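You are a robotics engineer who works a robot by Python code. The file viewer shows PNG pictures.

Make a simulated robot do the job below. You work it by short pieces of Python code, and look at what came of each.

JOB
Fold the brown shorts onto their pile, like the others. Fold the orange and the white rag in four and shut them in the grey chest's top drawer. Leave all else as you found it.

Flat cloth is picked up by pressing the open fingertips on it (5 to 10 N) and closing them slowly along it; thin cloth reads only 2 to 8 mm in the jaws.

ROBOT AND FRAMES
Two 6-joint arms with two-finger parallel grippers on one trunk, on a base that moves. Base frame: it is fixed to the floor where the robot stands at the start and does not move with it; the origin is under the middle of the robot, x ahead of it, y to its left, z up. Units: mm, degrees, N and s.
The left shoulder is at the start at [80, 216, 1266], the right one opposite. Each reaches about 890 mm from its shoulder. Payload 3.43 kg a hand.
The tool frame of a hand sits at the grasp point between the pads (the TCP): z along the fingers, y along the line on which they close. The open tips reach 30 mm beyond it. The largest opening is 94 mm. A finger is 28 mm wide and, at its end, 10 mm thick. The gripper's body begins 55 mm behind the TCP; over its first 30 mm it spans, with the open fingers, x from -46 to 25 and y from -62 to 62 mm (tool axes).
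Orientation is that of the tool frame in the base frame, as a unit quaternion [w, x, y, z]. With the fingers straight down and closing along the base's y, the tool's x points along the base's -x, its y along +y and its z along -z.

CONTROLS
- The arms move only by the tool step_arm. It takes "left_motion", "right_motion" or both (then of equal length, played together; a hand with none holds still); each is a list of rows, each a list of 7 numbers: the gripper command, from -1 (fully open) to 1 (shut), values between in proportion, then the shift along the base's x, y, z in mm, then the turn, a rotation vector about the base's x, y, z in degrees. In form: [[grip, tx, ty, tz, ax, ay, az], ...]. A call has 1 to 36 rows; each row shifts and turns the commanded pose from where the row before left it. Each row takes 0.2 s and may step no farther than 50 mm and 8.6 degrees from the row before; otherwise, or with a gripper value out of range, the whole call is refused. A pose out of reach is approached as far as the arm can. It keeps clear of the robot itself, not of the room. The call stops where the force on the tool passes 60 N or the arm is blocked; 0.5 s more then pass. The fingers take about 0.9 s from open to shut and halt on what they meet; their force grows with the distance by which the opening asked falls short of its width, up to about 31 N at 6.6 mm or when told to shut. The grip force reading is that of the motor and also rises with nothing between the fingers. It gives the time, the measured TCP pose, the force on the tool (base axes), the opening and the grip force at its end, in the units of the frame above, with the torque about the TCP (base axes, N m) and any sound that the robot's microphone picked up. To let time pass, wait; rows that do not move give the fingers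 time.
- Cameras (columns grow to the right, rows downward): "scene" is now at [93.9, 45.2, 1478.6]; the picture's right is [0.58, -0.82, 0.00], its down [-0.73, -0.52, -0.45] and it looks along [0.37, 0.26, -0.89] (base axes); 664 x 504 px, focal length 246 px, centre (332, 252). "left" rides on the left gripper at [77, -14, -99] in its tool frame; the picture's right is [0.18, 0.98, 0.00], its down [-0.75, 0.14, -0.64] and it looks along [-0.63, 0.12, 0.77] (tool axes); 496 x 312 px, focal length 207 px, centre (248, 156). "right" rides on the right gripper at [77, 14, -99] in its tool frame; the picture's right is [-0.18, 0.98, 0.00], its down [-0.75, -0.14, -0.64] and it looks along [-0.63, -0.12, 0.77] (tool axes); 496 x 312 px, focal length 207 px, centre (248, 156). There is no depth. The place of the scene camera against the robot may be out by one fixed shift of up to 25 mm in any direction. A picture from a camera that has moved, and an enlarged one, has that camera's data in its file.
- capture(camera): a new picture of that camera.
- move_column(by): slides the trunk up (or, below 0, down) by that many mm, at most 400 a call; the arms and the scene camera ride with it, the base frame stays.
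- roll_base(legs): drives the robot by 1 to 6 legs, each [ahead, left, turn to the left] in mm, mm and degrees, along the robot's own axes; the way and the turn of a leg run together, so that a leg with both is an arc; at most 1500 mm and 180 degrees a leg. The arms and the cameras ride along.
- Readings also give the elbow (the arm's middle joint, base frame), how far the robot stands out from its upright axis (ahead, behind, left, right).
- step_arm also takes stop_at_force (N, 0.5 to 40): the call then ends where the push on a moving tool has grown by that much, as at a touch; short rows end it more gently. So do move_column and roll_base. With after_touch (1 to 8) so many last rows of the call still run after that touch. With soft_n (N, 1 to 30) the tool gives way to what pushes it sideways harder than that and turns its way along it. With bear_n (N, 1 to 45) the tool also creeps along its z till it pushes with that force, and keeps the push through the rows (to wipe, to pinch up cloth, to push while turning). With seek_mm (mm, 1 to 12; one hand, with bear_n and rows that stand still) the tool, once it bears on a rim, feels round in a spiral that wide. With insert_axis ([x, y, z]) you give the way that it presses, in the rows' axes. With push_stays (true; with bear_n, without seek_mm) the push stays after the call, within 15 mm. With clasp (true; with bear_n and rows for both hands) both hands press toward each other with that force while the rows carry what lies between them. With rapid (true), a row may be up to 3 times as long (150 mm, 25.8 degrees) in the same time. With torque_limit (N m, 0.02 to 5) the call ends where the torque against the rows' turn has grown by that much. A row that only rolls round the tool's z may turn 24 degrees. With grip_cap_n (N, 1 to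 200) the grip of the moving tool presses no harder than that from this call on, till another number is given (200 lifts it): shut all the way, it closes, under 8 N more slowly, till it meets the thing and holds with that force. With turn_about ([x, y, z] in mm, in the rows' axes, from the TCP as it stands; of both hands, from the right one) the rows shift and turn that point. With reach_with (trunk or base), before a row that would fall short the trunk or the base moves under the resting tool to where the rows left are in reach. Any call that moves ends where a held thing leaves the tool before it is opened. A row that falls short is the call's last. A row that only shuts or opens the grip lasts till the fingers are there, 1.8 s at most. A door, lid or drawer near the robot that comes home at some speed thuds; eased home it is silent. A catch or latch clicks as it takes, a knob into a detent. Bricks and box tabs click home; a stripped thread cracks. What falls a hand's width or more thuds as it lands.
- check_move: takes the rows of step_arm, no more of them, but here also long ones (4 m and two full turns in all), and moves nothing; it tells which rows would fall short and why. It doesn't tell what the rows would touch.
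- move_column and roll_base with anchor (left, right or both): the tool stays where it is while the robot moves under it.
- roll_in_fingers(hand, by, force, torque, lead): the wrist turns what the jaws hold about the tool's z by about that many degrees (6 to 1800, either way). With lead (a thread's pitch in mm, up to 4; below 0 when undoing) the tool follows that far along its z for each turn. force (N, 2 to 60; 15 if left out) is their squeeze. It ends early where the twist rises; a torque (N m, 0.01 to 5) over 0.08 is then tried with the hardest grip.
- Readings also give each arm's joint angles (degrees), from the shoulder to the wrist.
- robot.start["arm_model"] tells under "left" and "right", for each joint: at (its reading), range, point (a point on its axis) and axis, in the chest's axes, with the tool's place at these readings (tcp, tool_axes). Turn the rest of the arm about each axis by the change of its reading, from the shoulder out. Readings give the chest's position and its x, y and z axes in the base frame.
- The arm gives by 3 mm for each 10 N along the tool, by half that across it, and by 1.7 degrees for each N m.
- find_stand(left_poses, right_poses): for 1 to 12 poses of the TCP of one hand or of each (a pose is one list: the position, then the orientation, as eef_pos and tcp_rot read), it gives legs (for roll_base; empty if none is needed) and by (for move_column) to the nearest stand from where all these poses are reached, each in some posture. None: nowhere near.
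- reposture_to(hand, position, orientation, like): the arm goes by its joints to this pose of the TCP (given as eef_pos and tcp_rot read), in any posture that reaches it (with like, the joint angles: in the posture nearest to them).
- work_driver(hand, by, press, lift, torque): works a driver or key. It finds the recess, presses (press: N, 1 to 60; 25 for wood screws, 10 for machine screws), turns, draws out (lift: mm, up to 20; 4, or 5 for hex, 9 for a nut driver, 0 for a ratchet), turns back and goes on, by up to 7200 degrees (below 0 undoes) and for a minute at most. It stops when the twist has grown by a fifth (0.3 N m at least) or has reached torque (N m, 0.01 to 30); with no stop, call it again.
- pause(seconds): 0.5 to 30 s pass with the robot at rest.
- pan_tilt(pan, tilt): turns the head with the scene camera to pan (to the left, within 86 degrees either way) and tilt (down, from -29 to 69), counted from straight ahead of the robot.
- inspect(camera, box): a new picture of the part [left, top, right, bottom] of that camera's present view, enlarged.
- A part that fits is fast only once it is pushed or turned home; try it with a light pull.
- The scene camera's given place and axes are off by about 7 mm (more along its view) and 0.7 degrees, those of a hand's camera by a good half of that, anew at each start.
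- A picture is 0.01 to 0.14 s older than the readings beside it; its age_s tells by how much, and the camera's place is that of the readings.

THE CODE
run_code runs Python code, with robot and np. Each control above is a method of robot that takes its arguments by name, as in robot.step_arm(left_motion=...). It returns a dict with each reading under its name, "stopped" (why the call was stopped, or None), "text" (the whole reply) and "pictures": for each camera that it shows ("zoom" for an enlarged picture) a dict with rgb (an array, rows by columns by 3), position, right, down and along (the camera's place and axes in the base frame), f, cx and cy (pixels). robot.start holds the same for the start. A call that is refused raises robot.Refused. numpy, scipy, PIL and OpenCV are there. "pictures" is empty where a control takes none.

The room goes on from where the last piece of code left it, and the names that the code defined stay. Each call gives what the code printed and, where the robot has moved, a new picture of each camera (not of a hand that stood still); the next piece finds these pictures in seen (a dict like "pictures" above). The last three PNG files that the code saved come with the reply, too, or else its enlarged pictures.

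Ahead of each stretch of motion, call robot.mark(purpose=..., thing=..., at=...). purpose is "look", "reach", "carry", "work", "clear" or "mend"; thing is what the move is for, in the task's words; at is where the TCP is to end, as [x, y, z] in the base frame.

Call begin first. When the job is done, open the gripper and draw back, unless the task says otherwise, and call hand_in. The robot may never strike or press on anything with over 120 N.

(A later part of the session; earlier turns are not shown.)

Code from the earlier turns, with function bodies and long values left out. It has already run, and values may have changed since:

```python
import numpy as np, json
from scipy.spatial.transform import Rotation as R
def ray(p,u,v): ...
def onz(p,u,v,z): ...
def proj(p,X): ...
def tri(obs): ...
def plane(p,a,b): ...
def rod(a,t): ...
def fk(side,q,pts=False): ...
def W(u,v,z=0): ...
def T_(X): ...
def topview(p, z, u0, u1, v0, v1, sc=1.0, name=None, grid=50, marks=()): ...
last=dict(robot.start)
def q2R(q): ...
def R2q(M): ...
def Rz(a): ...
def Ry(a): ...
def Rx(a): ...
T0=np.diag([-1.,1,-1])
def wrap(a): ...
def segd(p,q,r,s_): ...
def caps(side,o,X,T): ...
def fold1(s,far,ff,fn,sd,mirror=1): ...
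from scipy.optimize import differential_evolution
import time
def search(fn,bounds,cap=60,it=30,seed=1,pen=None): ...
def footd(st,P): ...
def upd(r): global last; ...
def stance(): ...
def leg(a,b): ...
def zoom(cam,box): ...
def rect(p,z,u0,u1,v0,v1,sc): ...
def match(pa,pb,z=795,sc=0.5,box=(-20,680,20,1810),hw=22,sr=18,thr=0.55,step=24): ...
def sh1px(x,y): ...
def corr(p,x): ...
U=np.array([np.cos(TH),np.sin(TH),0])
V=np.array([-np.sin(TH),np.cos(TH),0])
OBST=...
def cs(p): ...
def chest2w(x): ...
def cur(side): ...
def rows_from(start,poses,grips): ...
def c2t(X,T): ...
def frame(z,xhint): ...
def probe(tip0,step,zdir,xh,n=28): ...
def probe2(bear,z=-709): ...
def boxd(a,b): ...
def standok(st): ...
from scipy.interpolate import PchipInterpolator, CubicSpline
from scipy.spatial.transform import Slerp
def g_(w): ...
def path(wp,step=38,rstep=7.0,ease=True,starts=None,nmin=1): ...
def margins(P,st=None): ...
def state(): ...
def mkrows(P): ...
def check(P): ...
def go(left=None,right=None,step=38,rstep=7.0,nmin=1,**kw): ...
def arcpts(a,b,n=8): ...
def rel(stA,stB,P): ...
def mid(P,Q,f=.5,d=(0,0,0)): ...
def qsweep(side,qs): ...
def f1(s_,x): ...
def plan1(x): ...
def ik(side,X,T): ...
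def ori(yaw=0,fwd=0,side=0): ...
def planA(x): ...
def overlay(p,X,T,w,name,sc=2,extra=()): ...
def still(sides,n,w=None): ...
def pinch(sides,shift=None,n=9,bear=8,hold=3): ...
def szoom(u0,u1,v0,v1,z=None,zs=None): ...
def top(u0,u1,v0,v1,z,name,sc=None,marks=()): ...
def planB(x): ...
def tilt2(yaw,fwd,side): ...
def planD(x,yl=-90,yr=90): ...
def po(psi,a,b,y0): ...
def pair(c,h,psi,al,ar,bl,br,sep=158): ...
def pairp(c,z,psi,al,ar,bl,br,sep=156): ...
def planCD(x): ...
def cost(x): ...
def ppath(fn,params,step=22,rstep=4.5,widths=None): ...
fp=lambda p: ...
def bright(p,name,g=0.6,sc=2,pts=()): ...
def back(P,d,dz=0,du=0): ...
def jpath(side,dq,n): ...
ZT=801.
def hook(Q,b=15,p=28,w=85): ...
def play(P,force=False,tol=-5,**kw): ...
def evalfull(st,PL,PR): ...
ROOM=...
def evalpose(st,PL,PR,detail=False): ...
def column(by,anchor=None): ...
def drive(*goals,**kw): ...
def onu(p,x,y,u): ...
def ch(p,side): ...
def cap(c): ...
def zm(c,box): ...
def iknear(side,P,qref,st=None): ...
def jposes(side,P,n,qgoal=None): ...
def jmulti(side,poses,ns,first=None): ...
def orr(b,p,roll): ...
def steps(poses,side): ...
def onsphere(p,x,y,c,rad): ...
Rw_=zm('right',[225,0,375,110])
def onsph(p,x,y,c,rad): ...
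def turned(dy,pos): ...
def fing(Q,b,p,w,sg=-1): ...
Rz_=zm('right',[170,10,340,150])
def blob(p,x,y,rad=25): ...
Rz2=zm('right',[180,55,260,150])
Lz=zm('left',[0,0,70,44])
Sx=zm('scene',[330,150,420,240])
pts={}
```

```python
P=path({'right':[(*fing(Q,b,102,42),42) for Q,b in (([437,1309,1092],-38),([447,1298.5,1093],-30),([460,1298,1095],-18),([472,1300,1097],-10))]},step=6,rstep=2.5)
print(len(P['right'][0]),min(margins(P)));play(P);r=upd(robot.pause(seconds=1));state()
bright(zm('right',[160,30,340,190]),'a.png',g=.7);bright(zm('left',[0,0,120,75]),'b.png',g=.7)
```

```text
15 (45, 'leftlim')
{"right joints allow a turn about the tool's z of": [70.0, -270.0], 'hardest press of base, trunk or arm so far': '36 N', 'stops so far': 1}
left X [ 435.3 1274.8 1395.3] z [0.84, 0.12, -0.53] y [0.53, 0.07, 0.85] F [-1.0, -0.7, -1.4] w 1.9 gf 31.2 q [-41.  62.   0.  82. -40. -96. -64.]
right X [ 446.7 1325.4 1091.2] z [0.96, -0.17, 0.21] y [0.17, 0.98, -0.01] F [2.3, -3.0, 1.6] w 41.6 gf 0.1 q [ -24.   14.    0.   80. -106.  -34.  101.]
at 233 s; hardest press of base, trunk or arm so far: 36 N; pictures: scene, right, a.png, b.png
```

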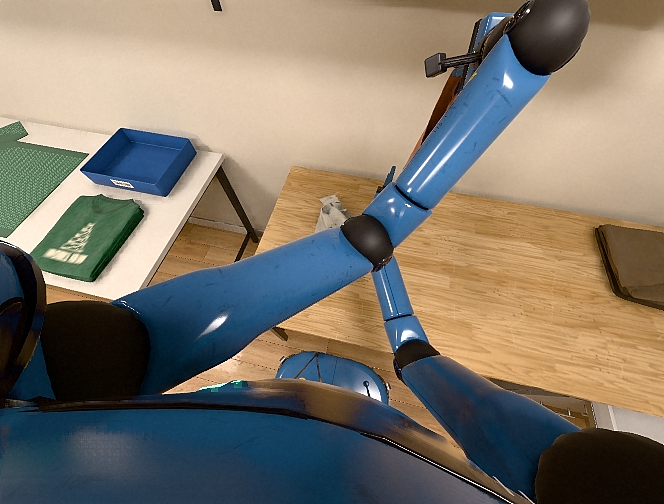

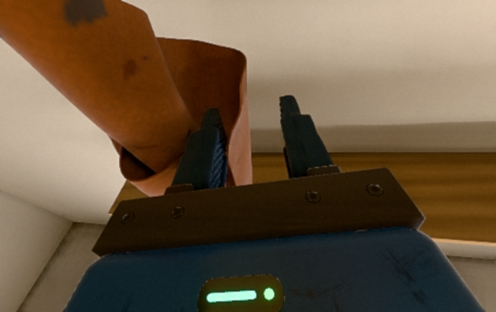

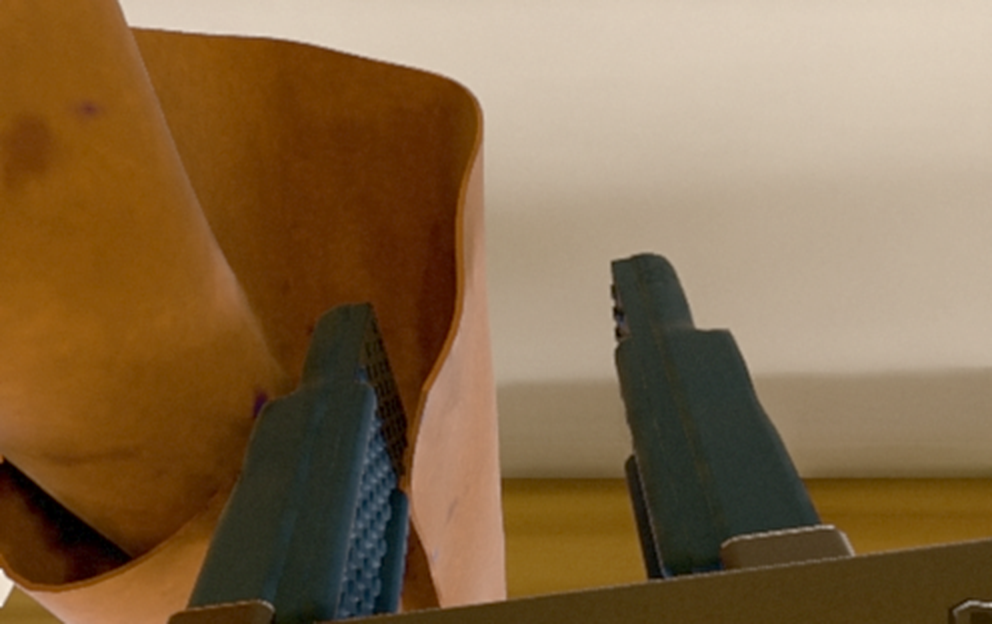

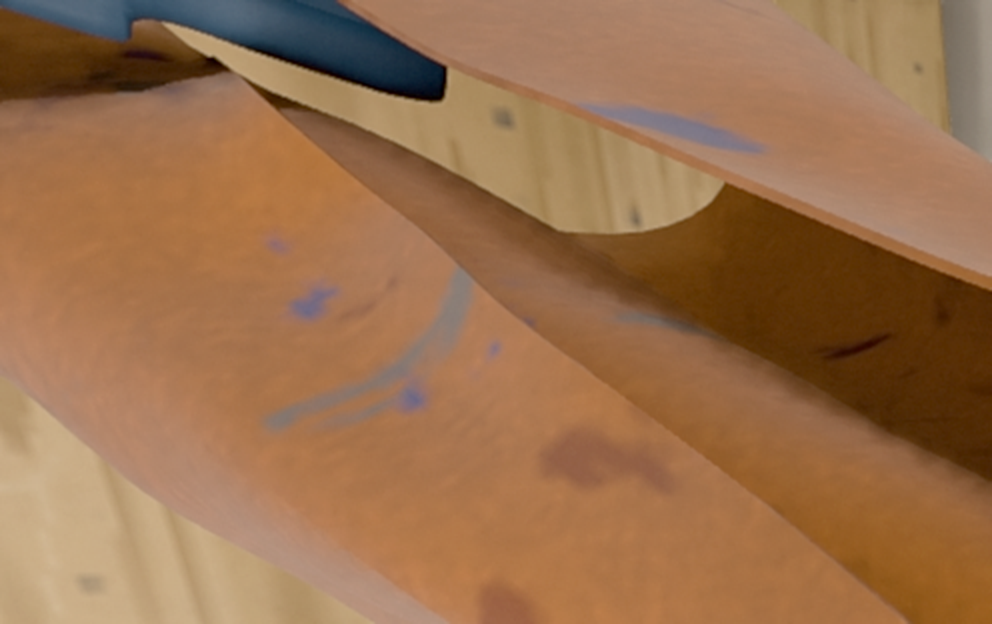

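```python
import inspect as _i
state()
print(ROOM)
```

```text
left X [ 435.3 1274.8 1395.3] z [0.84, 0.12, -0.53] y [0.53, 0.07, 0.85] F [-1.0, -0.7, -1.4] w 1.9 gf 31.2 q [-41.  62.   0.  82. -40. -96. -64.]
right X [ 446.7 1325.4 1091.2] z [0.96, -0.17, 0.21] y [0.17, 0.98, -0.01] F [2.3, -3.0, 1.6] w 41.6 gf 0.1 q [ -24.   14.    0.   80. -106.  -34.  101.]
{'table': (array([  0.,   0., 765.]), array([ 717., 1795.,  801.])), 'chest': (array([20., 85.,  0.]), array([600., 502., 704.])), 'wall': (array([ 735., -500.,    0.]), array([ 900., 3000., 2500.])), 'drawer': (array([-325.,   85.,  535.]), array([ 30., 502., 678.]))}
at 233 s; hardest press of base, trunk or arm so far: 36 N; pictures: none, as the robot has not moved
```

```python
pr=cap('right');ps=cap('scene');pl=cap('left')
bright(pr,'a.png',g=0.9);bright(ps,'b.png',g=0.9);bright(pl,'c.png',g=0.9)
```

```text
at 233 s; hardest press of base, trunk or arm so far: 36 N; pictures: a.png, b.png, c.png
```

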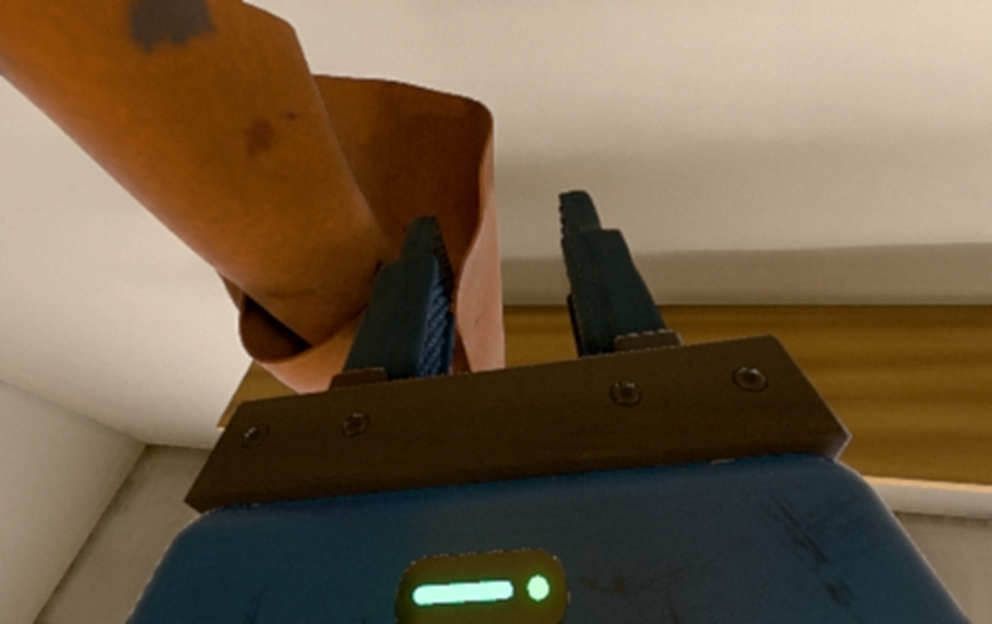

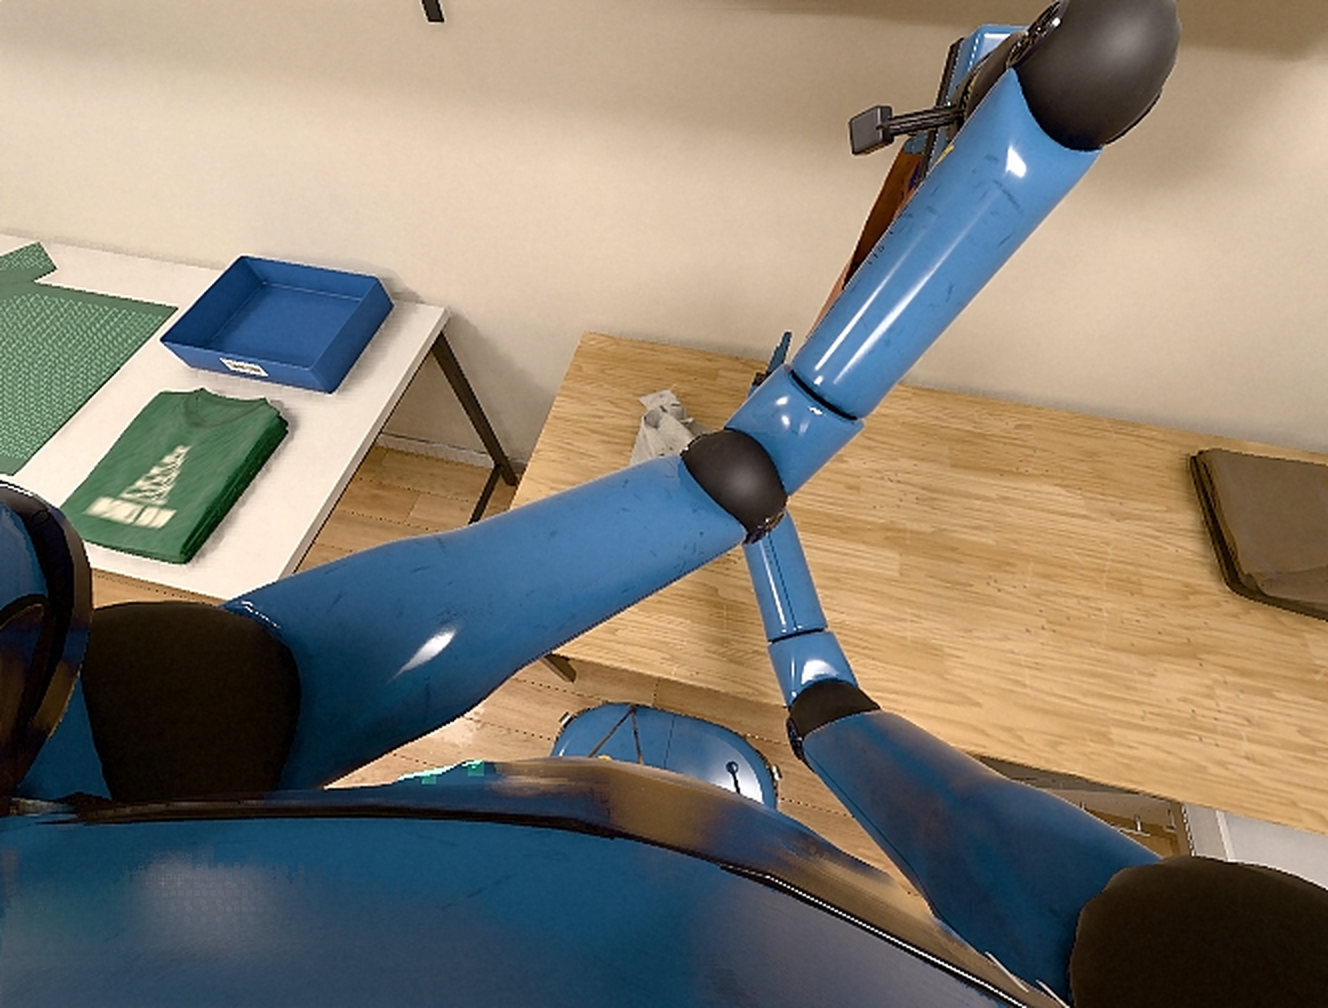

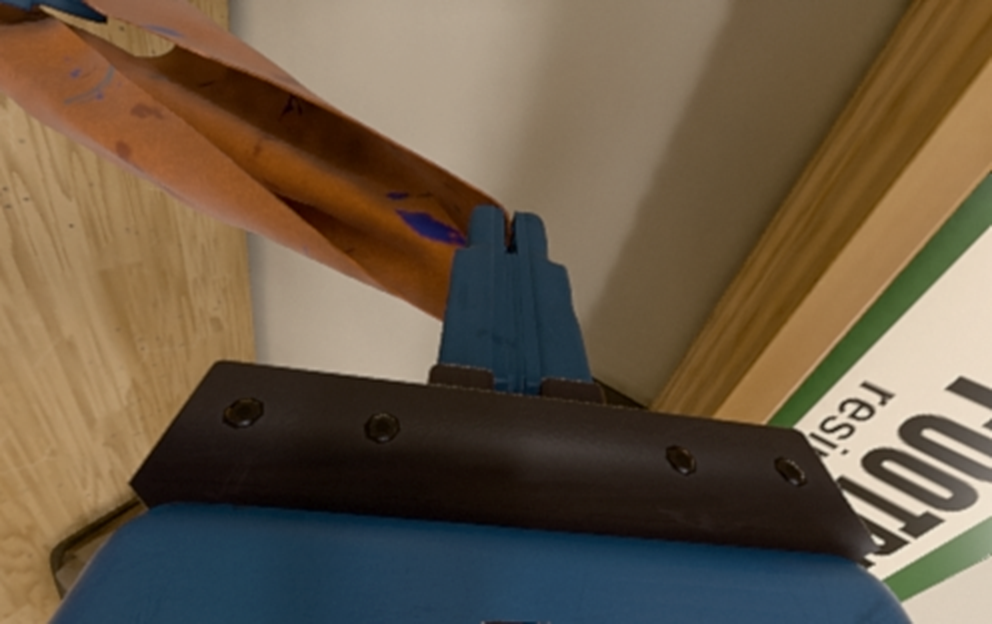

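```python
X,T=cur('right')
Xn=X-15*T[:,1]
robot.mark(purpose='reach',thing='orange rag',at=list(W(*Xn)))
r=go(right=[(Xn,T,0)],nmin=6,hold=3)
pr=cap('right');bright(pr,'a.png',g=0.9)
```

```text
{'left_mean force': [-1.01, -0.73, -1.45], 'right_mean force': [3.38, -2.09, 1.77], "right joints allow a turn about the tool's z of": [70.0, -270.0], 'hardest press of base, trunk or arm so far': '36 N', 'stops so far': 1}
at 235 s; hardest press of base, trunk or arm so far: 36 N; pictures: scene, right, a.png
```

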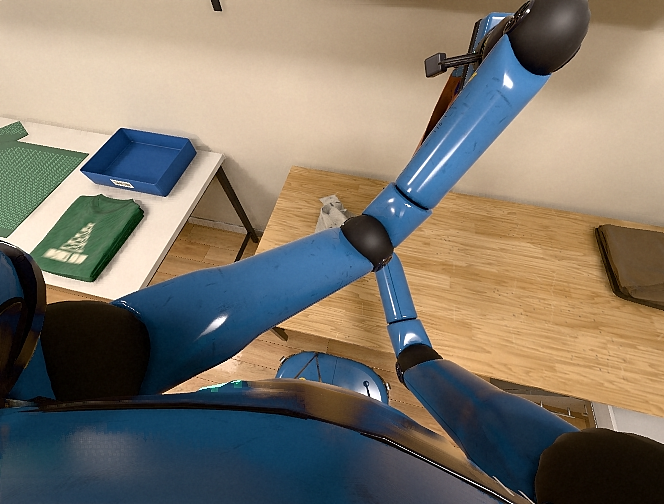

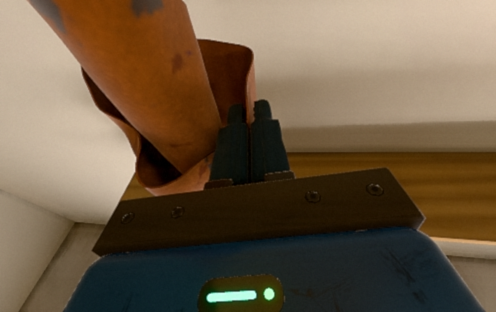

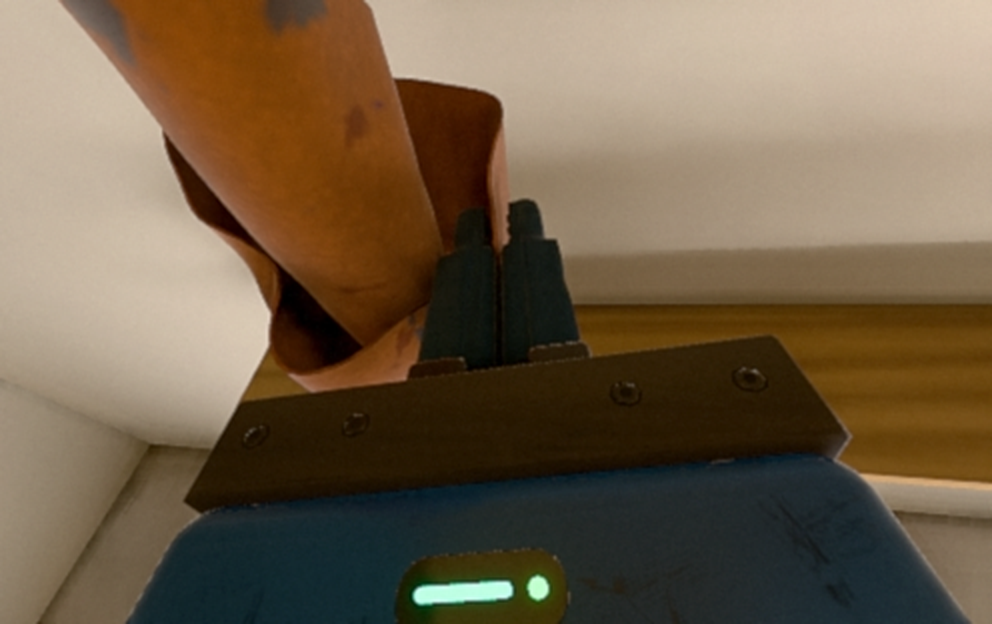

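```python
state()
XL,TL=cur('left');XR,TR=cur('right')
pL=XL+20*TL[:,2];pR=XR+18*TR[:,2]
print(pL,pR,np.linalg.norm(pL-pR))
e=(pR-pL)/np.linalg.norm(pR-pL)
print('edge dir in left tool',TL.T@e,' in right tool',TR.T@(-e))
print(TL,TR)
pl=cap('left');bright(pl,'b.png',g=0.9)
q=zm('right',[150,20,330,200]);bright(q,'a.png',g=0.6,sc=1)
```

```text
left X [ 435.3 1274.8 1395.3] z [0.84, 0.12, -0.53] y [0.53, 0.07, 0.85] F [-1.1, -0.7, -1.6] w 1.9 gf 31.2 q [-41.  62.   0.  82. -40. -96. -64.]
right X [ 443.9 1311.  1090.8] z [0.96, -0.17, 0.2] y [0.17, 0.98, -0.01] F [3.3, -2.1, 1.8] w 6.2 gf 8.1 q [ -22.   12.    0.   82. -106.  -32.  101.]
[ 452.1 1277.2 1384.7] [ 461.3 1307.9 1094.5] 291.9455284173769
edge dir in left tool [ 0.1 -0.8  0.6]  in right tool [-1.  -0.1  0.2]
[[-0.1  0.5  0.8]
 [ 1.   0.1  0.1]
 [ 0.   0.8 -0.5]] [[ 0.2  0.2  1. ]
 [-0.   1.  -0.2]
 [-1.  -0.   0.2]]
at 239 s; hardest press of base, trunk or arm so far: 36 N; pictures: b.png, a.png
```

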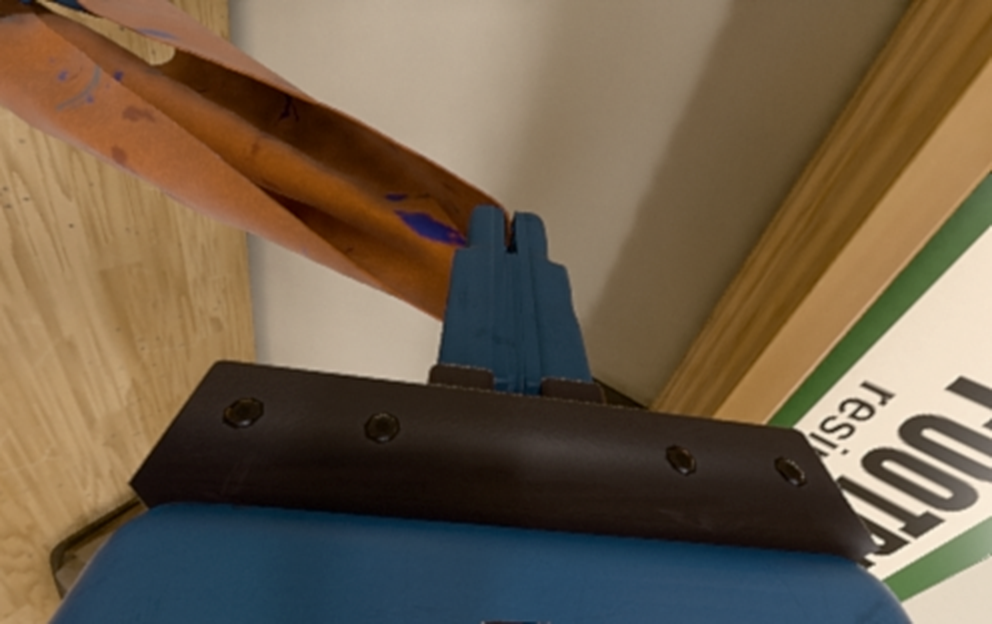

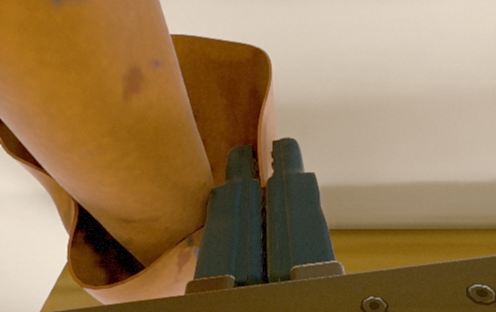

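```python
r=robot.capture(camera='right');print(r['text'][:1500]);print([k for k in r if k!='pictures'])
```

```text
taken
['stopped', 'text', 'taken']
at 242 s; hardest press of base, trunk or arm so far: 36 N; pictures: none, as the robot has not moved
```

```python
st=stance();print(st, OBST)
import time
t0=time.time()
for psi in (-90,-70,-50,50,70,90):
    best=None
    def fn(x,psi=psi): return [pairp([x[0],x[1]],ZT+9,psi,x[2],x[3],x[4],x[5],105)]
    def cost(x):
        s=np.array([-235,1401.5,0,x[6]])
        return -min(evalpose(s,*fn(x)[0]),50)+.1*(abs(x[2])+abs(x[3]))+.1*(abs(x[4])+abs(x[5]))
    res=differential_evolution(cost,[(220,420),(1100,1300),(-10,10),(-10,10),(-35,0),(0,35),(1200,1420)],maxiter=12,popsize=8,seed=1,polish=False)
    x=res.x;s=np.array([-235,1401.5,0,x[6]])
    print(psi,np.round(x),round(-res.fun),evalfull(s,*fn(x)[0]),round(time.time()-t0))
```

```text
[-235.8 1400.5   -0.2 1408.8] [(35, 1735), (80, 1735), (35, 1780), (150, 1750), (250, 1750), (25, 495), (100, 495), (180, 495), (25, 430), (-10, 385), (-10, 295), (-10, 205), (25, 130), (25, 85), (35, 40)]
-90 [ 229. 1247.    6.   -7.   -1.   25. 1305.] 45 {'leftlim': np.float64(54.0), 'rightbody': np.float64(49.0), 'arms': np.float64(51.0), 'leftq': array([ -38.,   36.,    0.,   62.,    6.,  -95., -141.]), 'rightq': array([ -9., -17.,   0., 127.,   2., -84.,  11.])} 1
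-70 [ 221. 1256.    5.    1.   -4.   25. 1345.] 46 {'leftlim': np.float64(59.0), 'rightbody': np.float64(49.0), 'arms': np.float64(54.0), 'leftq': array([ -36.,   31.,    0.,   62.,    6.,  -92., -123.]), 'rightq': array([ -5., -19.,   0., 121.,   6., -77., -15.])} 2
-50 [ 280. 1261.    3.   -1.   -3.   23. 1294.] 46 {'leftlim': np.float64(53.0), 'rightlim': np.float64(56.0), 'rightbody': np.float64(50.0), 'arms': np.float64(49.0), 'leftq': array([ -33.,   37.,    0.,   62.,    4.,  -97., -107.]), 'rightq': array([  3.,  -2.,   0., 116.,  16., -96., -39.])} 3
50 [ 317. 1276.   -1.   -0.  -21.    5. 1385.] 47 {'leftbody': np.float64(53.0), 'rightlim': np.float64(50.0), 'arms': np.float64(51.0), 'leftq': array([-34.,  15.,   0.,  78.,   4., -72.,  -6.]), 'rightq': array([  -5.,   31.,    0.,   57.,    3.,  -91., -135.])} 5
70 [ 350. 1295.  -10.    6.  -24.    5. 1329.] 42 {'leftbody': np.float64(59.0), 'rightlim': np.float64(46.0), 'arms': np.float64(54.0), 'leftq': array([-32.,  15.,   0.,  86.,   4., -77.,  14.]), 'rightq': array([  -6.,   37.,    0.,   55.,    8.,  -94., -154.])} 6
90 [ 291. 1282.   -5.   -7.  -30.    7. 1419.] 13 {'leftlim': np.float64(22.0), 'leftbody': np.float64(18.0), 'rightlim': np.float64(20.0), 'arms': np.float64(18.0), 'leftq': array([-49.,  12.,   0.,  74., -21., -63.,  56.]), 'rightq': array([ -13.,   35.,    0.,   42.,   -5.,  -85., -165.])} 7
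at 242 s; hardest press of base, trunk or arm so far: 36 N; pictures: none, as the robot has not moved
```

```python
def TLf(psi,a,g): return Rz(psi)@Rx(g)@Ry(-a)@Rx(-70)@Rz(-90)@T0
def TRf(psi,a,b): return po(psi,a,b,90)
oL=np.array([0,0,30.]);oR=np.array([-14,0,15.])
def f1(p):
    u,v,z,psi,aL,g,aR,bR,sep=p;d=Rz(psi)@[0,sep/2,0];c=np.array([u,v,z],float);TL=TLf(psi,aL,g);TR=TRf(psi,aR,bR)
    return (c+d-TL@oL,TL),(c-d-TR@oR,TR)
for zs in (1409,1340,1290):
  s=np.array([-235,1401,0,zs])
  for psi in (0,15):
    print('trunk',zs,'psi',psi)
    for p in ([170,1255,1130,psi,20,15,15,5,270],[330,1255,960,psi,20,20,15,5,270],[260,1255,900,psi,45,30,35,5,270],[175,1255,815,psi,60,35,50,5,270]):
        print(p[:3],evalfull(s,*f1(p)))
```

```text
trunk 1409 psi 0
[170, 1255, 1130] {'leftlim': np.float64(28.0), 'leftbody': np.float64(54.0), 'rightlim': np.float64(-82.0), 'leftq': array([  -6.,    3.,    0.,  134.,   57., -106.,  -66.]), 'rightq': array([  20.,   14.,    0.,  142.,   16., -142.,  -97.])}
[330, 1255, 960] {'rightlim': np.float64(42.0), 'leftq': array([ -6.,  17.,   0.,  86.,  49., -87., -96.]), 'rightq': array([  13.,   16.,    0.,   99.,    8., -101., -101.])}
[260, 1255, 900] {'leftbody': np.float64(47.0), 'rightbody': np.float64(44.0), 'leftq': array([ -10.,    1.,    0.,   98.,   41.,  -75., -119.]), 'rightq': array([  19.,   -8.,    0.,  110.,   16.,  -71., -111.])}
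[175, 1255, 815] {'leftbody': np.float64(43.0), 'rightlim': np.float64(-29.0), 'rightbody': np.float64(-33.0), 'leftq': array([ -15.,  -12.,    0.,   96.,   43.,  -58., -142.]), 'rightq': array([  31.,  -24.,    0.,  101.,   44.,  -43., -147.])}
trunk 1409 psi 15
[170, 1255, 1130] {'leftlim': np.float64(-1.0), 'leftbody': np.float64(41.0), 'rightlim': np.float64(-77.0), 'leftq': array([-13.,  -9.,   0., 147.,  42., -95., -55.]), 'rightq': array([  19.,   19.,    0.,  133.,   20., -141., -108.])}
[330, 1255, 960] {'leftbody': np.float64(55.0), 'rightlim': np.float64(45.0), 'leftq': array([ -9.,   5.,   0., 102.,  42., -77., -80.]), 'rightq': array([  13.,   23.,    0.,   88.,   12., -100., -115.])}
[260, 1255, 900] {'leftbody': np.float64(41.0), 'rightlim': np.float64(44.0), 'leftq': array([ -17.,   -9.,    0.,  109.,   31.,  -63., -100.]), 'rightq': array([  20.,    1.,    0.,  101.,   24.,  -77., -127.])}
[175, 1255, 815] {'leftbody': np.float64(37.0), 'rightlim': np.float64(-1.0), 'rightbody': np.float64(19.0), 'leftq': array([ -27.,  -21.,    0.,  103.,   27.,  -40., -113.]), 'rightq': array([  33.,  -14.,    0.,   94.,   49.,  -56., -160.])}
trunk 1340 psi 0
[170, 1255, 1130] {'leftlim': np.float64(5.0), 'rightlim': np.float64(-123.0), 'leftq': array([  -6.,   13.,    0.,  139.,   61., -113.,  -53.]), 'rightq': array([  20.,   27.,    0.,  144.,   25., -156.,  -87.])}
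[330, 1255, 960] {'rightlim': np.float64(8.0), 'leftq': array([ -6.,  19.,   0.,  95.,  50., -95., -87.]), 'rightq': array([  13.,   20.,    0.,  106.,    9., -112.,  -99.])}
[260, 1255, 900] {'leftbody': np.float64(49.0), 'rightbody': np.float64(49.0), 'leftq': array([ -10.,    3.,    0.,  108.,   40.,  -85., -111.]), 'rightq': array([  19.,   -5.,    0.,  121.,   16.,  -83., -108.])}
[175, 1255, 815] {'leftbody': np.float64(44.0), 'rightlim': np.float64(-36.0), 'rightbody': np.float64(-49.0), 'leftq': array([ -15.,  -14.,    0.,  110.,   38.,  -67., -133.]), 'rightq': array([  31.,  -26.,    0.,  115.,   37.,  -52., -137.])}
trunk 1340 psi 15
[170, 1255, 1130] {'leftlim': np.float64(-19.0), 'leftbody': np.float64(45.0), 'rightlim': np.float64(-111.0), 'leftq': array([ -13.,    4.,    0.,  153.,   45., -109.,  -42.]), 'rightq': array([  19.,   30.,    0.,  135.,   28., -152.,  -99.])}
[330, 1255, 960] {'rightlim': np.float64(13.0), 'leftq': array([ -9.,   8.,   0., 111.,  41., -86., -72.]), 'rightq': array([  13.,   27.,    0.,   95.,   12., -111., -113.])}
[260, 1255, 900] {'leftbody': np.float64(42.0), 'rightlim': np.float64(51.0), 'leftq': array([-17.,  -8.,   0., 120.,  28., -74., -93.]), 'rightq': array([  20.,    3.,    0.,  112.,   24.,  -88., -122.])}
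[175, 1255, 815] {'leftbody': np.float64(39.0), 'rightlim': np.float64(-7.0), 'rightbody': np.float64(10.0), 'leftq': array([ -27.,  -23.,    0.,  117.,   22.,  -51., -106.]), 'rightq': array([  33.,  -16.,    0.,  108.,   44.,  -65., -150.])}
trunk 1290 psi 0
[170, 1255, 1130] {'leftlim': np.float64(-9.0), 'rightlim': np.float64(-147.0), 'leftq': array([  -6.,   22.,    0.,  141.,   66., -118.,  -42.]), 'rightq': array([  20.,   37.,    0.,  143.,   38., -164.,  -73.])}
[330, 1255, 960] {'leftlim': np.float64(46.0), 'rightlim': np.float64(-15.0), 'leftq': array([  -6.,   22.,    0.,  100.,   50., -100.,  -81.]), 'rightq': array([  13.,   25.,    0.,  109.,    9., -120.,  -98.])}
[260, 1255, 900] {'leftbody': np.float64(55.0), 'rightbody': np.float64(57.0), 'leftq': array([ -10.,    5.,    0.,  115.,   40.,  -92., -106.]), 'rightq': array([  19.,   -2.,    0.,  127.,   15.,  -93., -105.])}
[175, 1255, 815] {'leftbody': np.float64(44.0), 'rightlim': np.float64(-38.0), 'rightbody': np.float64(-52.0), 'leftq': array([ -15.,  -13.,    0.,  118.,   37.,  -74., -127.]), 'rightq': array([  31.,  -27.,    0.,  124.,   33.,  -59., -131.])}
trunk 1290 psi 15
[170, 1255, 1130] {'leftlim': np.float64(-25.0), 'rightlim': np.float64(-132.0), 'leftq': array([ -13.,   16.,    0.,  155.,   49., -118.,  -31.]), 'rightq': array([  19.,   39.,    0.,  134.,   37., -159.,  -88.])}
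[330, 1255, 960] {'rightlim': np.float64(-8.0), 'leftq': array([ -9.,  11.,   0., 116.,  41., -92., -66.]), 'rightq': array([  13.,   31.,    0.,   99.,   13., -118., -111.])}
[260, 1255, 900] {'leftbody': np.float64(45.0), 'rightlim': np.float64(57.0), 'leftq': array([-17.,  -5.,   0., 126.,  27., -82., -89.]), 'rightq': array([  20.,    6.,    0.,  118.,   24.,  -96., -118.])}
[175, 1255, 815] {'leftbody': np.float64(39.0), 'rightlim': np.float64(-7.0), 'rightbody': np.float64(9.0), 'leftq': array([ -27.,  -23.,    0.,  125.,   20.,  -59., -102.]), 'rightq': array([  33.,  -16.,    0.,  117.,   41.,  -71., -143.])}
at 242 s; hardest press of base, trunk or arm so far: 36 N; pictures: none, as the robot has not moved
```

```python
def foldposes(u,v,psi,aL0,g0,aR0,bR0,aR1,bR1):
    f=Rz(psi)@[1,0,0];o=[]
    for s_,z,aL,g,aR,bR in ((-20,1110,aL0,g0,aR0,bR0),(165,960,aL0,g0,min(aR0,30),bR0),(80,900,45,30,38,bR1),(0,815,60,35,aR1,bR1)):
        o.append(f1([u+f[0]*s_,v+f[1]*s_,z,psi,aL,g,aR,bR,270]))
    return o
def costf(x,sg,fixed=None):
    su,sv,sh,z1,z2,u,v,psi,aL0,g0,aR0,bR0,aR1,bR1,al,ar,bl,br=x
    s=np.array([su,sv,sh,z1]);m=min(evalpose(s,*P) for P in foldposes(u,v,psi,aL0,g0,aR0,bR0,aR1,bR1))
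    f=Rz(psi)@[1,0,0];s2=np.array([su,sv,sh,z2])
    m2=evalpose(s2,*pairp([u+78*f[0],v+78*f[1]],ZT+9,psi+sg*90,al,ar,bl,br,105))
    return -min(m,m2,standok(s)*2+30,45)+.03*abs(z1-1409)+.01*abs(z2-z1)+.03*aR0+.05*(abs(bl)+abs(br))
for sg in (-1,1):
  for fixed in (True,False):
    t0=time.time()
    b=[(-236,-235.5),(1400,1401),(-.3,-.2)] if fixed else [(-350,-130),(1000,1400),(-25,25)]
    b+=[(1300,1500),(1250,1450),(170,380),(950,1260),(-35,35),(10,50),(5,35),(15,50),(-5,25),(45,55),(-10,15),(-8,8),(-8,8),(-28,-3),(3,28)]
    res=differential_evolution(costf,b,args=(sg,),maxiter=14,popsize=5,seed=2,polish=False)
    print(sg,fixed,np.round(res.x).tolist(),round(-res.fun),round(time.time()-t0))
```

```text
-1 True [-236.0, 1400.0, -0.0, 1486.0, 1269.0, 240.0, 1260.0, 23.0, 31.0, 12.0, 42.0, 7.0, 55.0, 4.0, 7.0, -5.0, -6.0, 25.0] 30 10
-1 False [-190.0, 1048.0, 13.0, 1492.0, 1380.0, 250.0, 1090.0, 32.0, 44.0, 17.0, 37.0, 8.0, 50.0, -5.0, 5.0, -4.0, -6.0, 26.0] 22 9
1 True [-236.0, 1401.0, -0.0, 1493.0, 1369.0, 247.0, 1195.0, 26.0, 29.0, 6.0, 43.0, 15.0, 54.0, 6.0, -6.0, -2.0, -26.0, 17.0] -1 9
1 False [-138.0, 1297.0, -9.0, 1494.0, 1360.0, 274.0, 1174.0, -20.0, 28.0, 15.0, 23.0, 11.0, 53.0, -8.0, -3.0, 3.0, -9.0, 17.0] 1 11
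at 242 s; hardest press of base, trunk or arm so far: 36 N; pictures: none, as the robot has not moved
```

```python
def foldposes(u,v,psi,aL0,g0,aR0,bR0,aR1,bR1):
    f=Rz(psi)@[1,0,0];o=[]
    for s_,z,aL,g,aR,bR in ((-20,1110,aL0,g0,aR0,bR0),(165,960,aL0,g0,min(aR0,35),bR0),(80,900,45,30,40,bR1),(0,815,60,35,aR1,bR1)):
        o.append(f1([u+f[0]*s_,v+f[1]*s_,z,psi,aL,g,aR,bR,270]))
    return o
for z2r in ((1408,1409),(1280,1409)):
    b=[(-236,-235.5),(1400,1401),(-.3,-.2),(1408,1409),z2r,(200,330),(1180,1260),(5,35),(10,60),(5,35),(25,60),(-5,25),(45,55),(-10,15),(-10,10),(-10,10),(-28,-3),(3,28)]
    res=differential_evolution(costf,b,args=(-1,),maxiter=30,popsize=6,seed=3,polish=False)
    x=res.x;print(np.round(x).tolist(),round(-res.fun))
    s=np.array(x[:4])
    for P in foldposes(*x[5:14]): print(evalfull(s,*P))
    f=Rz(x[7])@[1,0,0];print(evalfull(np.r_[x[:3],x[4]],*pairp([x[5]+78*f[0],x[6]+78*f[1]],ZT+9,x[7]-90,*x[14:18],105)))
```

```text
[-236.0, 1400.0, -0.0, 1409.0, 1409.0, 210.0, 1260.0, 19.0, 57.0, 6.0, 54.0, 1.0, 46.0, 12.0, 10.0, 5.0, -4.0, 4.0] 10
{'leftlim': np.float64(13.0), 'leftbody': np.float64(34.0), 'rightlim': np.float64(28.0), 'rightbody': np.float64(54.0), 'leftq': array([-18., -26.,   0., 143.,  43., -56., -99.]), 'rightq': array([  30.,   -4.,    0.,  138.,   39.,  -92., -123.])}
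{'leftbody': np.float64(49.0), 'leftq': array([   1.,   -2.,    0.,   96.,   68.,  -58., -135.]), 'rightq': array([   7.,   18.,    0.,   91.,   16.,  -77., -116.])}
{'leftbody': np.float64(44.0), 'leftq': array([ -13.,   -9.,    0.,  109.,   31.,  -63., -100.]), 'rightq': array([  18.,    7.,    0.,   91.,   35.,  -75., -134.])}
{'leftbody': np.float64(34.0), 'rightlim': np.float64(34.0), 'rightbody': np.float64(58.0), 'leftq': array([ -26.,  -19.,    0.,  101.,   24.,  -39., -108.]), 'rightq': array([  29.,   -3.,    0.,   84.,   47.,  -66., -157.])}
{'leftlim': np.float64(12.0), 'rightbody': np.float64(46.0), 'arms': np.float64(19.0), 'leftq': array([ -29.,   40.,    0.,   34.,   10.,  -70., -135.]), 'rightq': array([-15.,   4.,   0.,  91.,  -5., -90.,  -5.])}
[-236.0, 1401.0, -0.0, 1408.0, 1294.0, 232.0, 1244.0, 17.0, 16.0, 8.0, 49.0, 11.0, 48.0, 10.0, 8.0, -9.0, -4.0, 22.0] 24
{'leftlim': np.float64(28.0), 'leftbody': np.float64(44.0), 'rightlim': np.float64(37.0), 'leftq': array([-13.,  -8.,   0., 138.,  47., -84., -57.]), 'rightq': array([  33.,    6.,    0.,  129.,   45., -103., -122.])}
{'leftq': array([ -0.,  11.,   0.,  87.,  58., -74., -89.]), 'rightq': array([  13.,   24.,    0.,   80.,   27.,  -80., -122.])}
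{'leftbody': np.float64(45.0), 'leftq': array([ -14.,   -4.,    0.,  103.,   32.,  -64., -102.]), 'rightq': array([  19.,    9.,    0.,   90.,   32.,  -73., -132.])}
{'leftbody': np.float64(39.0), 'rightlim': np.float64(37.0), 'leftq': array([ -25.,  -14.,    0.,   97.,   27.,  -42., -112.]), 'rightq': array([  29.,   -2.,    0.,   83.,   47.,  -61., -157.])}
{'leftlim': np.float64(34.0), 'rightbody': np.float64(50.0), 'arms': np.float64(51.0), 'leftq': array([ -30.,   44.,    0.,   49.,    8.,  -89., -133.]), 'rightq': array([ -2.,  -1.,   0., 113.,  14., -93., -10.])}
at 242 s; hardest press of base, trunk or arm so far: 36 N; pictures: none, as the robot has not moved
```

```python
PSI=17;fdir=Rz(PSI)@[1,0,0];ldir=Rz(PSI)@[0,1,0]
pH=[225,1243,1150,PSI,40,8,52,8,262]
GL,GR=f1(pH);print(evalfull(stance(),GL,GR))
qL0=np.array(last['left_joint angles'],float);qR0=np.array(last['right_joint angles'],float)
qL1=iknear('left',GL,qL0);qR1=iknear('right',GR,qR0);print(qL1,qR1)
XL,TL=cur('left');XR,TR=cur('right')
aL0=XL+TL@oL;aR0=XR+TR@oR;print(aL0,aR0,np.linalg.norm(aL0-aR0))
for f_ in np.linspace(0,1,9):
    a=c2t(*fk('left',qL0+(qL1-qL0)*f_));b=c2t(*fk('right',qR0+(qR1-qR0)*f_))
    al=a[0]+a[1]@oL;ar=b[0]+b[1]@oR;e=(al-ar)/np.linalg.norm(al-ar)
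    print(round(f_,2),np.round(al),np.round(ar),round(np.linalg.norm(al-ar)),'e in L',np.round(a[1].T@-e,2).tolist(),'e in R',np.round(b[1].T@e,2).tolist(),'yL.yR',round(a[1][:,1]@b[1][:,1],2),round(evalpose(stance(),a,b)))
```

```text
{'leftlim': np.float64(13.0), 'leftbody': np.float64(43.0), 'rightlim': np.float64(37.0), 'leftq': array([-15.,  -8.,   0., 143.,  41., -79., -74.]), 'rightq': array([  30.,    8.,    0.,  134.,   43., -103., -116.])}
[-14.8  -7.9   0.  142.5  40.9 -78.8 -74.1] [  30.3    8.3    0.   133.7 -136.7  102.6   64. ]
[ 460.4 1278.4 1379.3] [ 455.6 1309.  1107.6] 273.5263932471284
0.0 [ 460. 1278. 1379.] [ 456. 1309. 1108.] 273 e in L [0.11, -0.84, 0.53] e in R [-0.96, -0.12, 0.24] yL.yR 0.15 45
0.12 [ 459. 1286. 1315.] [ 468. 1301. 1152.] 164 e in L [0.14, -0.77, 0.62] e in R [-0.94, -0.26, 0.21] yL.yR -0.06 55
0.25 [ 447. 1297. 1258.] [ 466. 1291. 1185.] 76 e in L [0.05, -0.6, 0.8] e in R [-0.97, -0.25, 0.03] yL.yR -0.28 47
0.38 [ 423. 1310. 1211.] [ 454. 1276. 1206.] 46 e in L [-0.57, 0.33, 0.75] e in R [-0.68, 0.63, -0.37] yL.yR -0.48 11
0.5 [ 390. 1323. 1174.] [ 433. 1257. 1212.] 88 e in L [-0.7, 0.62, 0.36] e in R [-0.38, 0.91, -0.18] yL.yR -0.65 38
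0.62 [ 347. 1336. 1149.] [ 405. 1231. 1206.] 133 e in L [-0.72, 0.56, 0.41] e in R [-0.56, 0.83, 0.03] yL.yR -0.77 82
0.75 [ 298. 1349. 1136.] [ 368. 1197. 1190.] 175 e in L [-0.69, 0.43, 0.58] e in R [-0.78, 0.6, 0.16] yL.yR -0.87 54
0.88 [ 244. 1359. 1137.] [ 321. 1158. 1170.] 218 e in L [-0.59, 0.27, 0.76] e in R [-0.94, 0.29, 0.2] yL.yR -0.93 36
1.0 [ 187. 1368. 1150.] [ 263. 1118. 1150.] 262 e in L [-0.44, 0.09, 0.89] e in R [-0.99, 0.0, 0.14] yL.yR -0.97 13
at 242 s; hardest press of base, trunk or arm so far: 36 N; pictures: none, as the robot has not moved
```

```python
def TLf(psi,a,g): return Rz(psi)@Rx(g)@Ry(-a)@Rx(-70)@Rz(90)@T0
print(np.round(TLf(0,0,0).T,2).tolist(),np.round(TLf(0,60,35).T,2).tolist())
for P in foldposes(245,1245,17,40,8,50,8,48,10): print(evalfull(stance(),*P))
pH=[245,1248,1150,PSI,40,8,50,8,262]
GL,GR=f1(pH);print(evalfull(stance(),GL,GR))
qL1=iknear('left',GL,qL0);qR1=iknear('right',GR,np.array([30,8,0,134,43,-103,-116]));print(qL1,qR1)
for f_ in np.linspace(0,1,9):
    a=c2t(*fk('left',qL0+(qL1-qL0)*f_));b=c2t(*fk('right',qR0+(qR1-qR0)*f_))
    al=a[0]+a[1]@oL;ar=b[0]+b[1]@oR;e=(al-ar)/np.linalg.norm(al-ar)
    print(round(f_,2),np.round(al),np.round(ar),round(np.linalg.norm(al-ar)),'L z,x',np.round(a[1][:,2],2).tolist(),np.round(a[1][:,0],2).tolist(),'R z,x',np.round(b[1][:,2],2).tolist(),np.round(b[1][:,0],2).tolist(),'yL.yR',round(a[1][:,1]@b[1][:,1],2),round(evalpose(stance(),a,b)))
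```

```text
[[-0.0, -0.34, 0.94], [-1.0, 0.0, -0.0], [0.0, -0.94, -0.34]] [[-0.81, -0.55, 0.19], [-0.5, 0.5, -0.71], [0.3, -0.67, -0.68]]
{'leftlim': np.float64(27.0), 'leftbody': np.float64(44.0), 'rightlim': np.float64(47.0), 'leftq': array([-15., -12.,   0., 138.,  42., -72., 100.]), 'rightq': array([  31.,    5.,    0.,  129.,   42.,  -99., -121.])}
{'leftq': array([ -1.,   8.,   0.,  88.,  61., -64.,  66.]), 'rightq': array([  11.,   25.,    0.,   79.,   24.,  -77., -121.])}
{'leftbody': np.float64(43.0), 'leftq': array([-13.,  -2.,   0., 101.,  32., -64.,  78.]), 'rightq': array([  18.,   11.,    0.,   87.,   32.,  -72., -132.])}
{'leftbody': np.float64(39.0), 'rightlim': np.float64(43.0), 'leftq': array([-24., -12.,   0.,  96.,  27., -43.,  66.]), 'rightq': array([  28.,    0.,    0.,   80.,   48.,  -61., -157.])}
{'leftlim': np.float64(22.0), 'leftbody': np.float64(46.0), 'rightlim': np.float64(35.0), 'leftq': array([-13.,  -5.,   0., 140.,  43., -80., 105.]), 'rightq': array([  27.,   11.,    0.,  131.,   40., -103., -114.])}
[-12.5  -5.    0.  139.7  42.7 -79.8 104.7] [  27.2   11.4    0.   130.7   40.3 -103.3 -114.4]
0.0 [ 460. 1278. 1379.] [ 456. 1309. 1108.] 273 L z,x [0.84, 0.12, -0.53] [-0.14, 0.99, 0.0] R z,x [0.96, -0.17, 0.2] [0.2, -0.04, -0.98] yL.yR 0.15 45
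0.12 [ 461. 1288. 1316.] [ 457. 1209. 1119.] 213 L z,x [0.81, -0.0, -0.58] [-0.25, 0.9, -0.35] R z,x [0.9, -0.43, 0.1] [0.03, -0.16, -0.99] yL.yR 0.52 56
0.25 [ 451. 1300. 1261.] [ 445. 1128. 1110.] 229 L z,x [0.78, -0.13, -0.61] [-0.39, 0.67, -0.63] R z,x [0.8, -0.59, -0.08] [-0.24, -0.19, -0.95] yL.yR 0.7 67
0.38 [ 430. 1314. 1214.] [ 428. 1075. 1092.] 268 L z,x [0.74, -0.25, -0.63] [-0.55, 0.33, -0.77] R z,x [0.72, -0.62, -0.31] [-0.52, -0.19, -0.83] yL.yR 0.83 75
0.5 [ 399. 1328. 1177.] [ 410. 1051. 1076.] 295 L z,x [0.68, -0.38, -0.62] [-0.69, -0.05, -0.73] R z,x [0.68, -0.53, -0.51] [-0.71, -0.27, -0.66] yL.yR 0.96 81
0.62 [ 360. 1341. 1152.] [ 391. 1053. 1073.] 301 L z,x [0.63, -0.49, -0.6] [-0.78, -0.39, -0.5] R z,x [0.67, -0.35, -0.65] [-0.73, -0.48, -0.49] yL.yR 0.99 87
0.75 [ 313. 1354. 1139.] [ 367. 1071. 1087.] 292 L z,x [0.58, -0.6, -0.55] [-0.78, -0.61, -0.14] R z,x [0.69, -0.12, -0.71] [-0.53, -0.76, -0.39] yL.yR 0.93 64
0.88 [ 261. 1364. 1138.] [ 332. 1097. 1116.] 277 L z,x [0.52, -0.7, -0.48] [-0.67, -0.69, 0.28] R z,x [0.71, 0.13, -0.7] [-0.11, -0.95, -0.29] yL.yR 0.97 44
1.0 [ 207. 1373. 1150.] [ 283. 1123. 1150.] 262 L z,x [0.47, -0.79, -0.39] [-0.45, -0.6, 0.67] R z,x [0.68, 0.35, -0.64] [0.39, -0.92, -0.09] yL.yR 0.98 22
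at 242 s; hardest press of base, trunk or arm so far: 36 N; pictures: none, as the robot has not moved
```

```python
N=20
w_=np.ones(N);w_[0]=w_[-1]=.5;fs=np.cumsum(w_)/w_.sum()
kf=[0,.25,.5,.75,1]
AL=PchipInterpolator(kf,[aL0,[450,1305,1305],[400,1332,1232],[315,1357,1178],GL[0]+GL[1]@oL])
AR=PchipInterpolator(kf,[aR0,[452,1175,1112],[415,1100,1128],[358,1105,1142],GR[0]+GR[1]@oR])
EL=Slerp([0,1],R.from_matrix([TL@c2t(*fk('left',qL0))[1].T,GL[1]@c2t(*fk('left',qL1))[1].T]));ER=Slerp([0,1],R.from_matrix([TR@c2t(*fk('right',qR0))[1].T,GR[1]@c2t(*fk('right',qR1))[1].T]))
PLs=[];PRs=[]
for f_ in fs:
    f_=min(f_,1);a=EL(f_).as_matrix()@c2t(*fk('left',qL0+(qL1-qL0)*f_))[1];b=ER(f_).as_matrix()@c2t(*fk('right',qR0+(qR1-qR0)*f_))[1]
    PLs.append((AL(f_)-a@oL,a));PRs.append((AR(f_)-b@oR,b))
print([round(np.linalg.norm(AL(min(f_,1))-AR(min(f_,1)))) for f_ in fs])
print(steps(PLs,'left'),steps(PRs,'right'))
P={'left':(PLs,np.zeros(N)),'right':(PRs,np.zeros(N))}
print(margins(P));print(check(P))
q=qR0
for p in PRs: q=iknear('right',p,q);print(np.round(q).tolist(),end=' ')
```

```text
[264, 249, 239, 234, 233, 234, 239, 246, 253, 255, 254, 254, 255, 257, 259, 260, 261, 262, 262, 262]
(np.float64(25.0), np.float64(11.0)) (np.float64(31.0), np.float64(13.5))
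[(48, 'leftlim'), (52, 'leftlim'), (55, 'leftlim'), (55, 'leftlim'), (55, 'leftlim'), (55, 'leftlim'), (55, 'leftlim'), (56, 'leftlim'), (56, 'leftlim'), (58, 'leftlim'), (60, 'leftlim'), (62, 'leftlim'), (66, 'leftlim'), (62, 'rightlim'), (55, 'rightlim'), (48, 'leftlim'), (40, 'leftlim'), (32, 'leftlim'), (25, 'leftlim'), (22, 'leftlim')]
every row is in reach
[-21.0, 13.0, 0.0, 82.0, -103.0, -35.0, 96.0] [-20.0, 13.0, 0.0, 83.0, -96.0, -40.0, 86.0] [-19.0, 13.0, 0.0, 85.0, -89.0, -45.0, 75.0] [-17.0, 14.0, 0.0, 87.0, -82.0, -49.0, 64.0] [-16.0, 15.0, 0.0, 90.0, -74.0, -54.0, 53.0] [-14.0, 15.0, 0.0, 93.0, -67.0, -59.0, 41.0] [-12.0, 16.0, 0.0, 97.0, -59.0, -63.0, 29.0] [-9.0, 16.0, 0.0, 102.0, -51.0, -68.0, 16.0] [-6.0, 16.0, 0.0, 106.0, -43.0, -73.0, 4.0] [-4.0, 16.0, 0.0, 110.0, -36.0, -78.0, -7.0] [-2.0, 17.0, 0.0, 114.0, -29.0, -83.0, -17.0] [1.0, 17.0, 0.0, 118.0, -22.0, -87.0, -28.0] [4.0, 16.0, 0.0, 121.0, -14.0, -91.0, -38.0] [7.0, 16.0, 0.0, 124.0, -6.0, -94.0, -49.0] [11.0, 15.0, 0.0, 126.0, 3.0, -97.0, -60.0] [15.0, 14.0, 0.0, 128.0, 11.0, -99.0, -71.0] [19.0, 14.0, 0.0, 129.0, 20.0, -100.0, -82.0] [22.0, 13.0, 0.0, 130.0, 29.0, -101.0, -95.0] [26.0, 12.0, 0.0, 131.0, 37.0, -103.0, -108.0] [27.0, 11.0, 0.0, 131.0, 40.0, -103.0, -114.0]
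at 245 s; hardest press of base, trunk or arm so far: 36 N; pictures: scene
```

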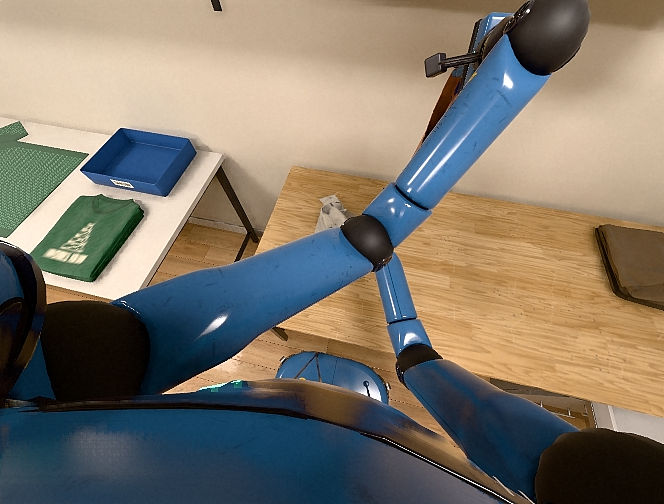

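```python
N=33
w_=np.ones(N);w_[0]=w_[-1]=.5;fs=np.minimum(np.cumsum(w_)/w_.sum(),1)
PLs=[];PRs=[]
for f_ in fs:
    a=EL(f_).as_matrix()@c2t(*fk('left',qL0+(qL1-qL0)*f_))[1];b=ER(f_).as_matrix()@c2t(*fk('right',qR0+(qR1-qR0)*f_))[1]
    PLs.append((AL(f_)-a@oL,a));PRs.append((AR(f_)-b@oR,b))
print(steps(PLs,'left'),steps(PRs,'right'))
P={'left':(PLs,np.zeros(N)),'right':(PRs,np.zeros(N))}
robot.mark(purpose='work',thing='orange rag',at=list(W(*GR[0])))
r=play(P,hold=2);state();print(stance())
```

```text
(np.float64(15.0), np.float64(6.5)) (np.float64(19.0), np.float64(8.2))
{'left_mean force': [1.89, 2.81, 3.34], 'right_mean force': [-1.26, -0.48, 0.51], "left joints allow a turn about the tool's z of": [270.0, -60.0], "right joints allow a turn about the tool's z of": [280.0, -50.0], 'hardest press of base, trunk or arm so far': '36 N', 'stops so far': 1}
left X [ 192.9 1396.9 1161.7] z [0.47, -0.79, -0.39] y [-0.76, -0.14, -0.63] F [1.8, 3.1, 3.4] w 1.9 gf 31.1 q [-13.  -5.   0. 140.  43. -80. 105.]
right X [ 278.7 1104.5 1158.4] z [0.69, 0.35, -0.63] y [-0.61, -0.19, -0.77] F [-1.0, -0.7, 0.6] w 6.2 gf 7.5 q [  27.   11.    0.  131.   40. -103. -114.]
[-235.7 1400.6   -0.2 1408.8]
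at 253 s; hardest press of base, trunk or arm so far: 36 N; pictures: scene, right, left
```

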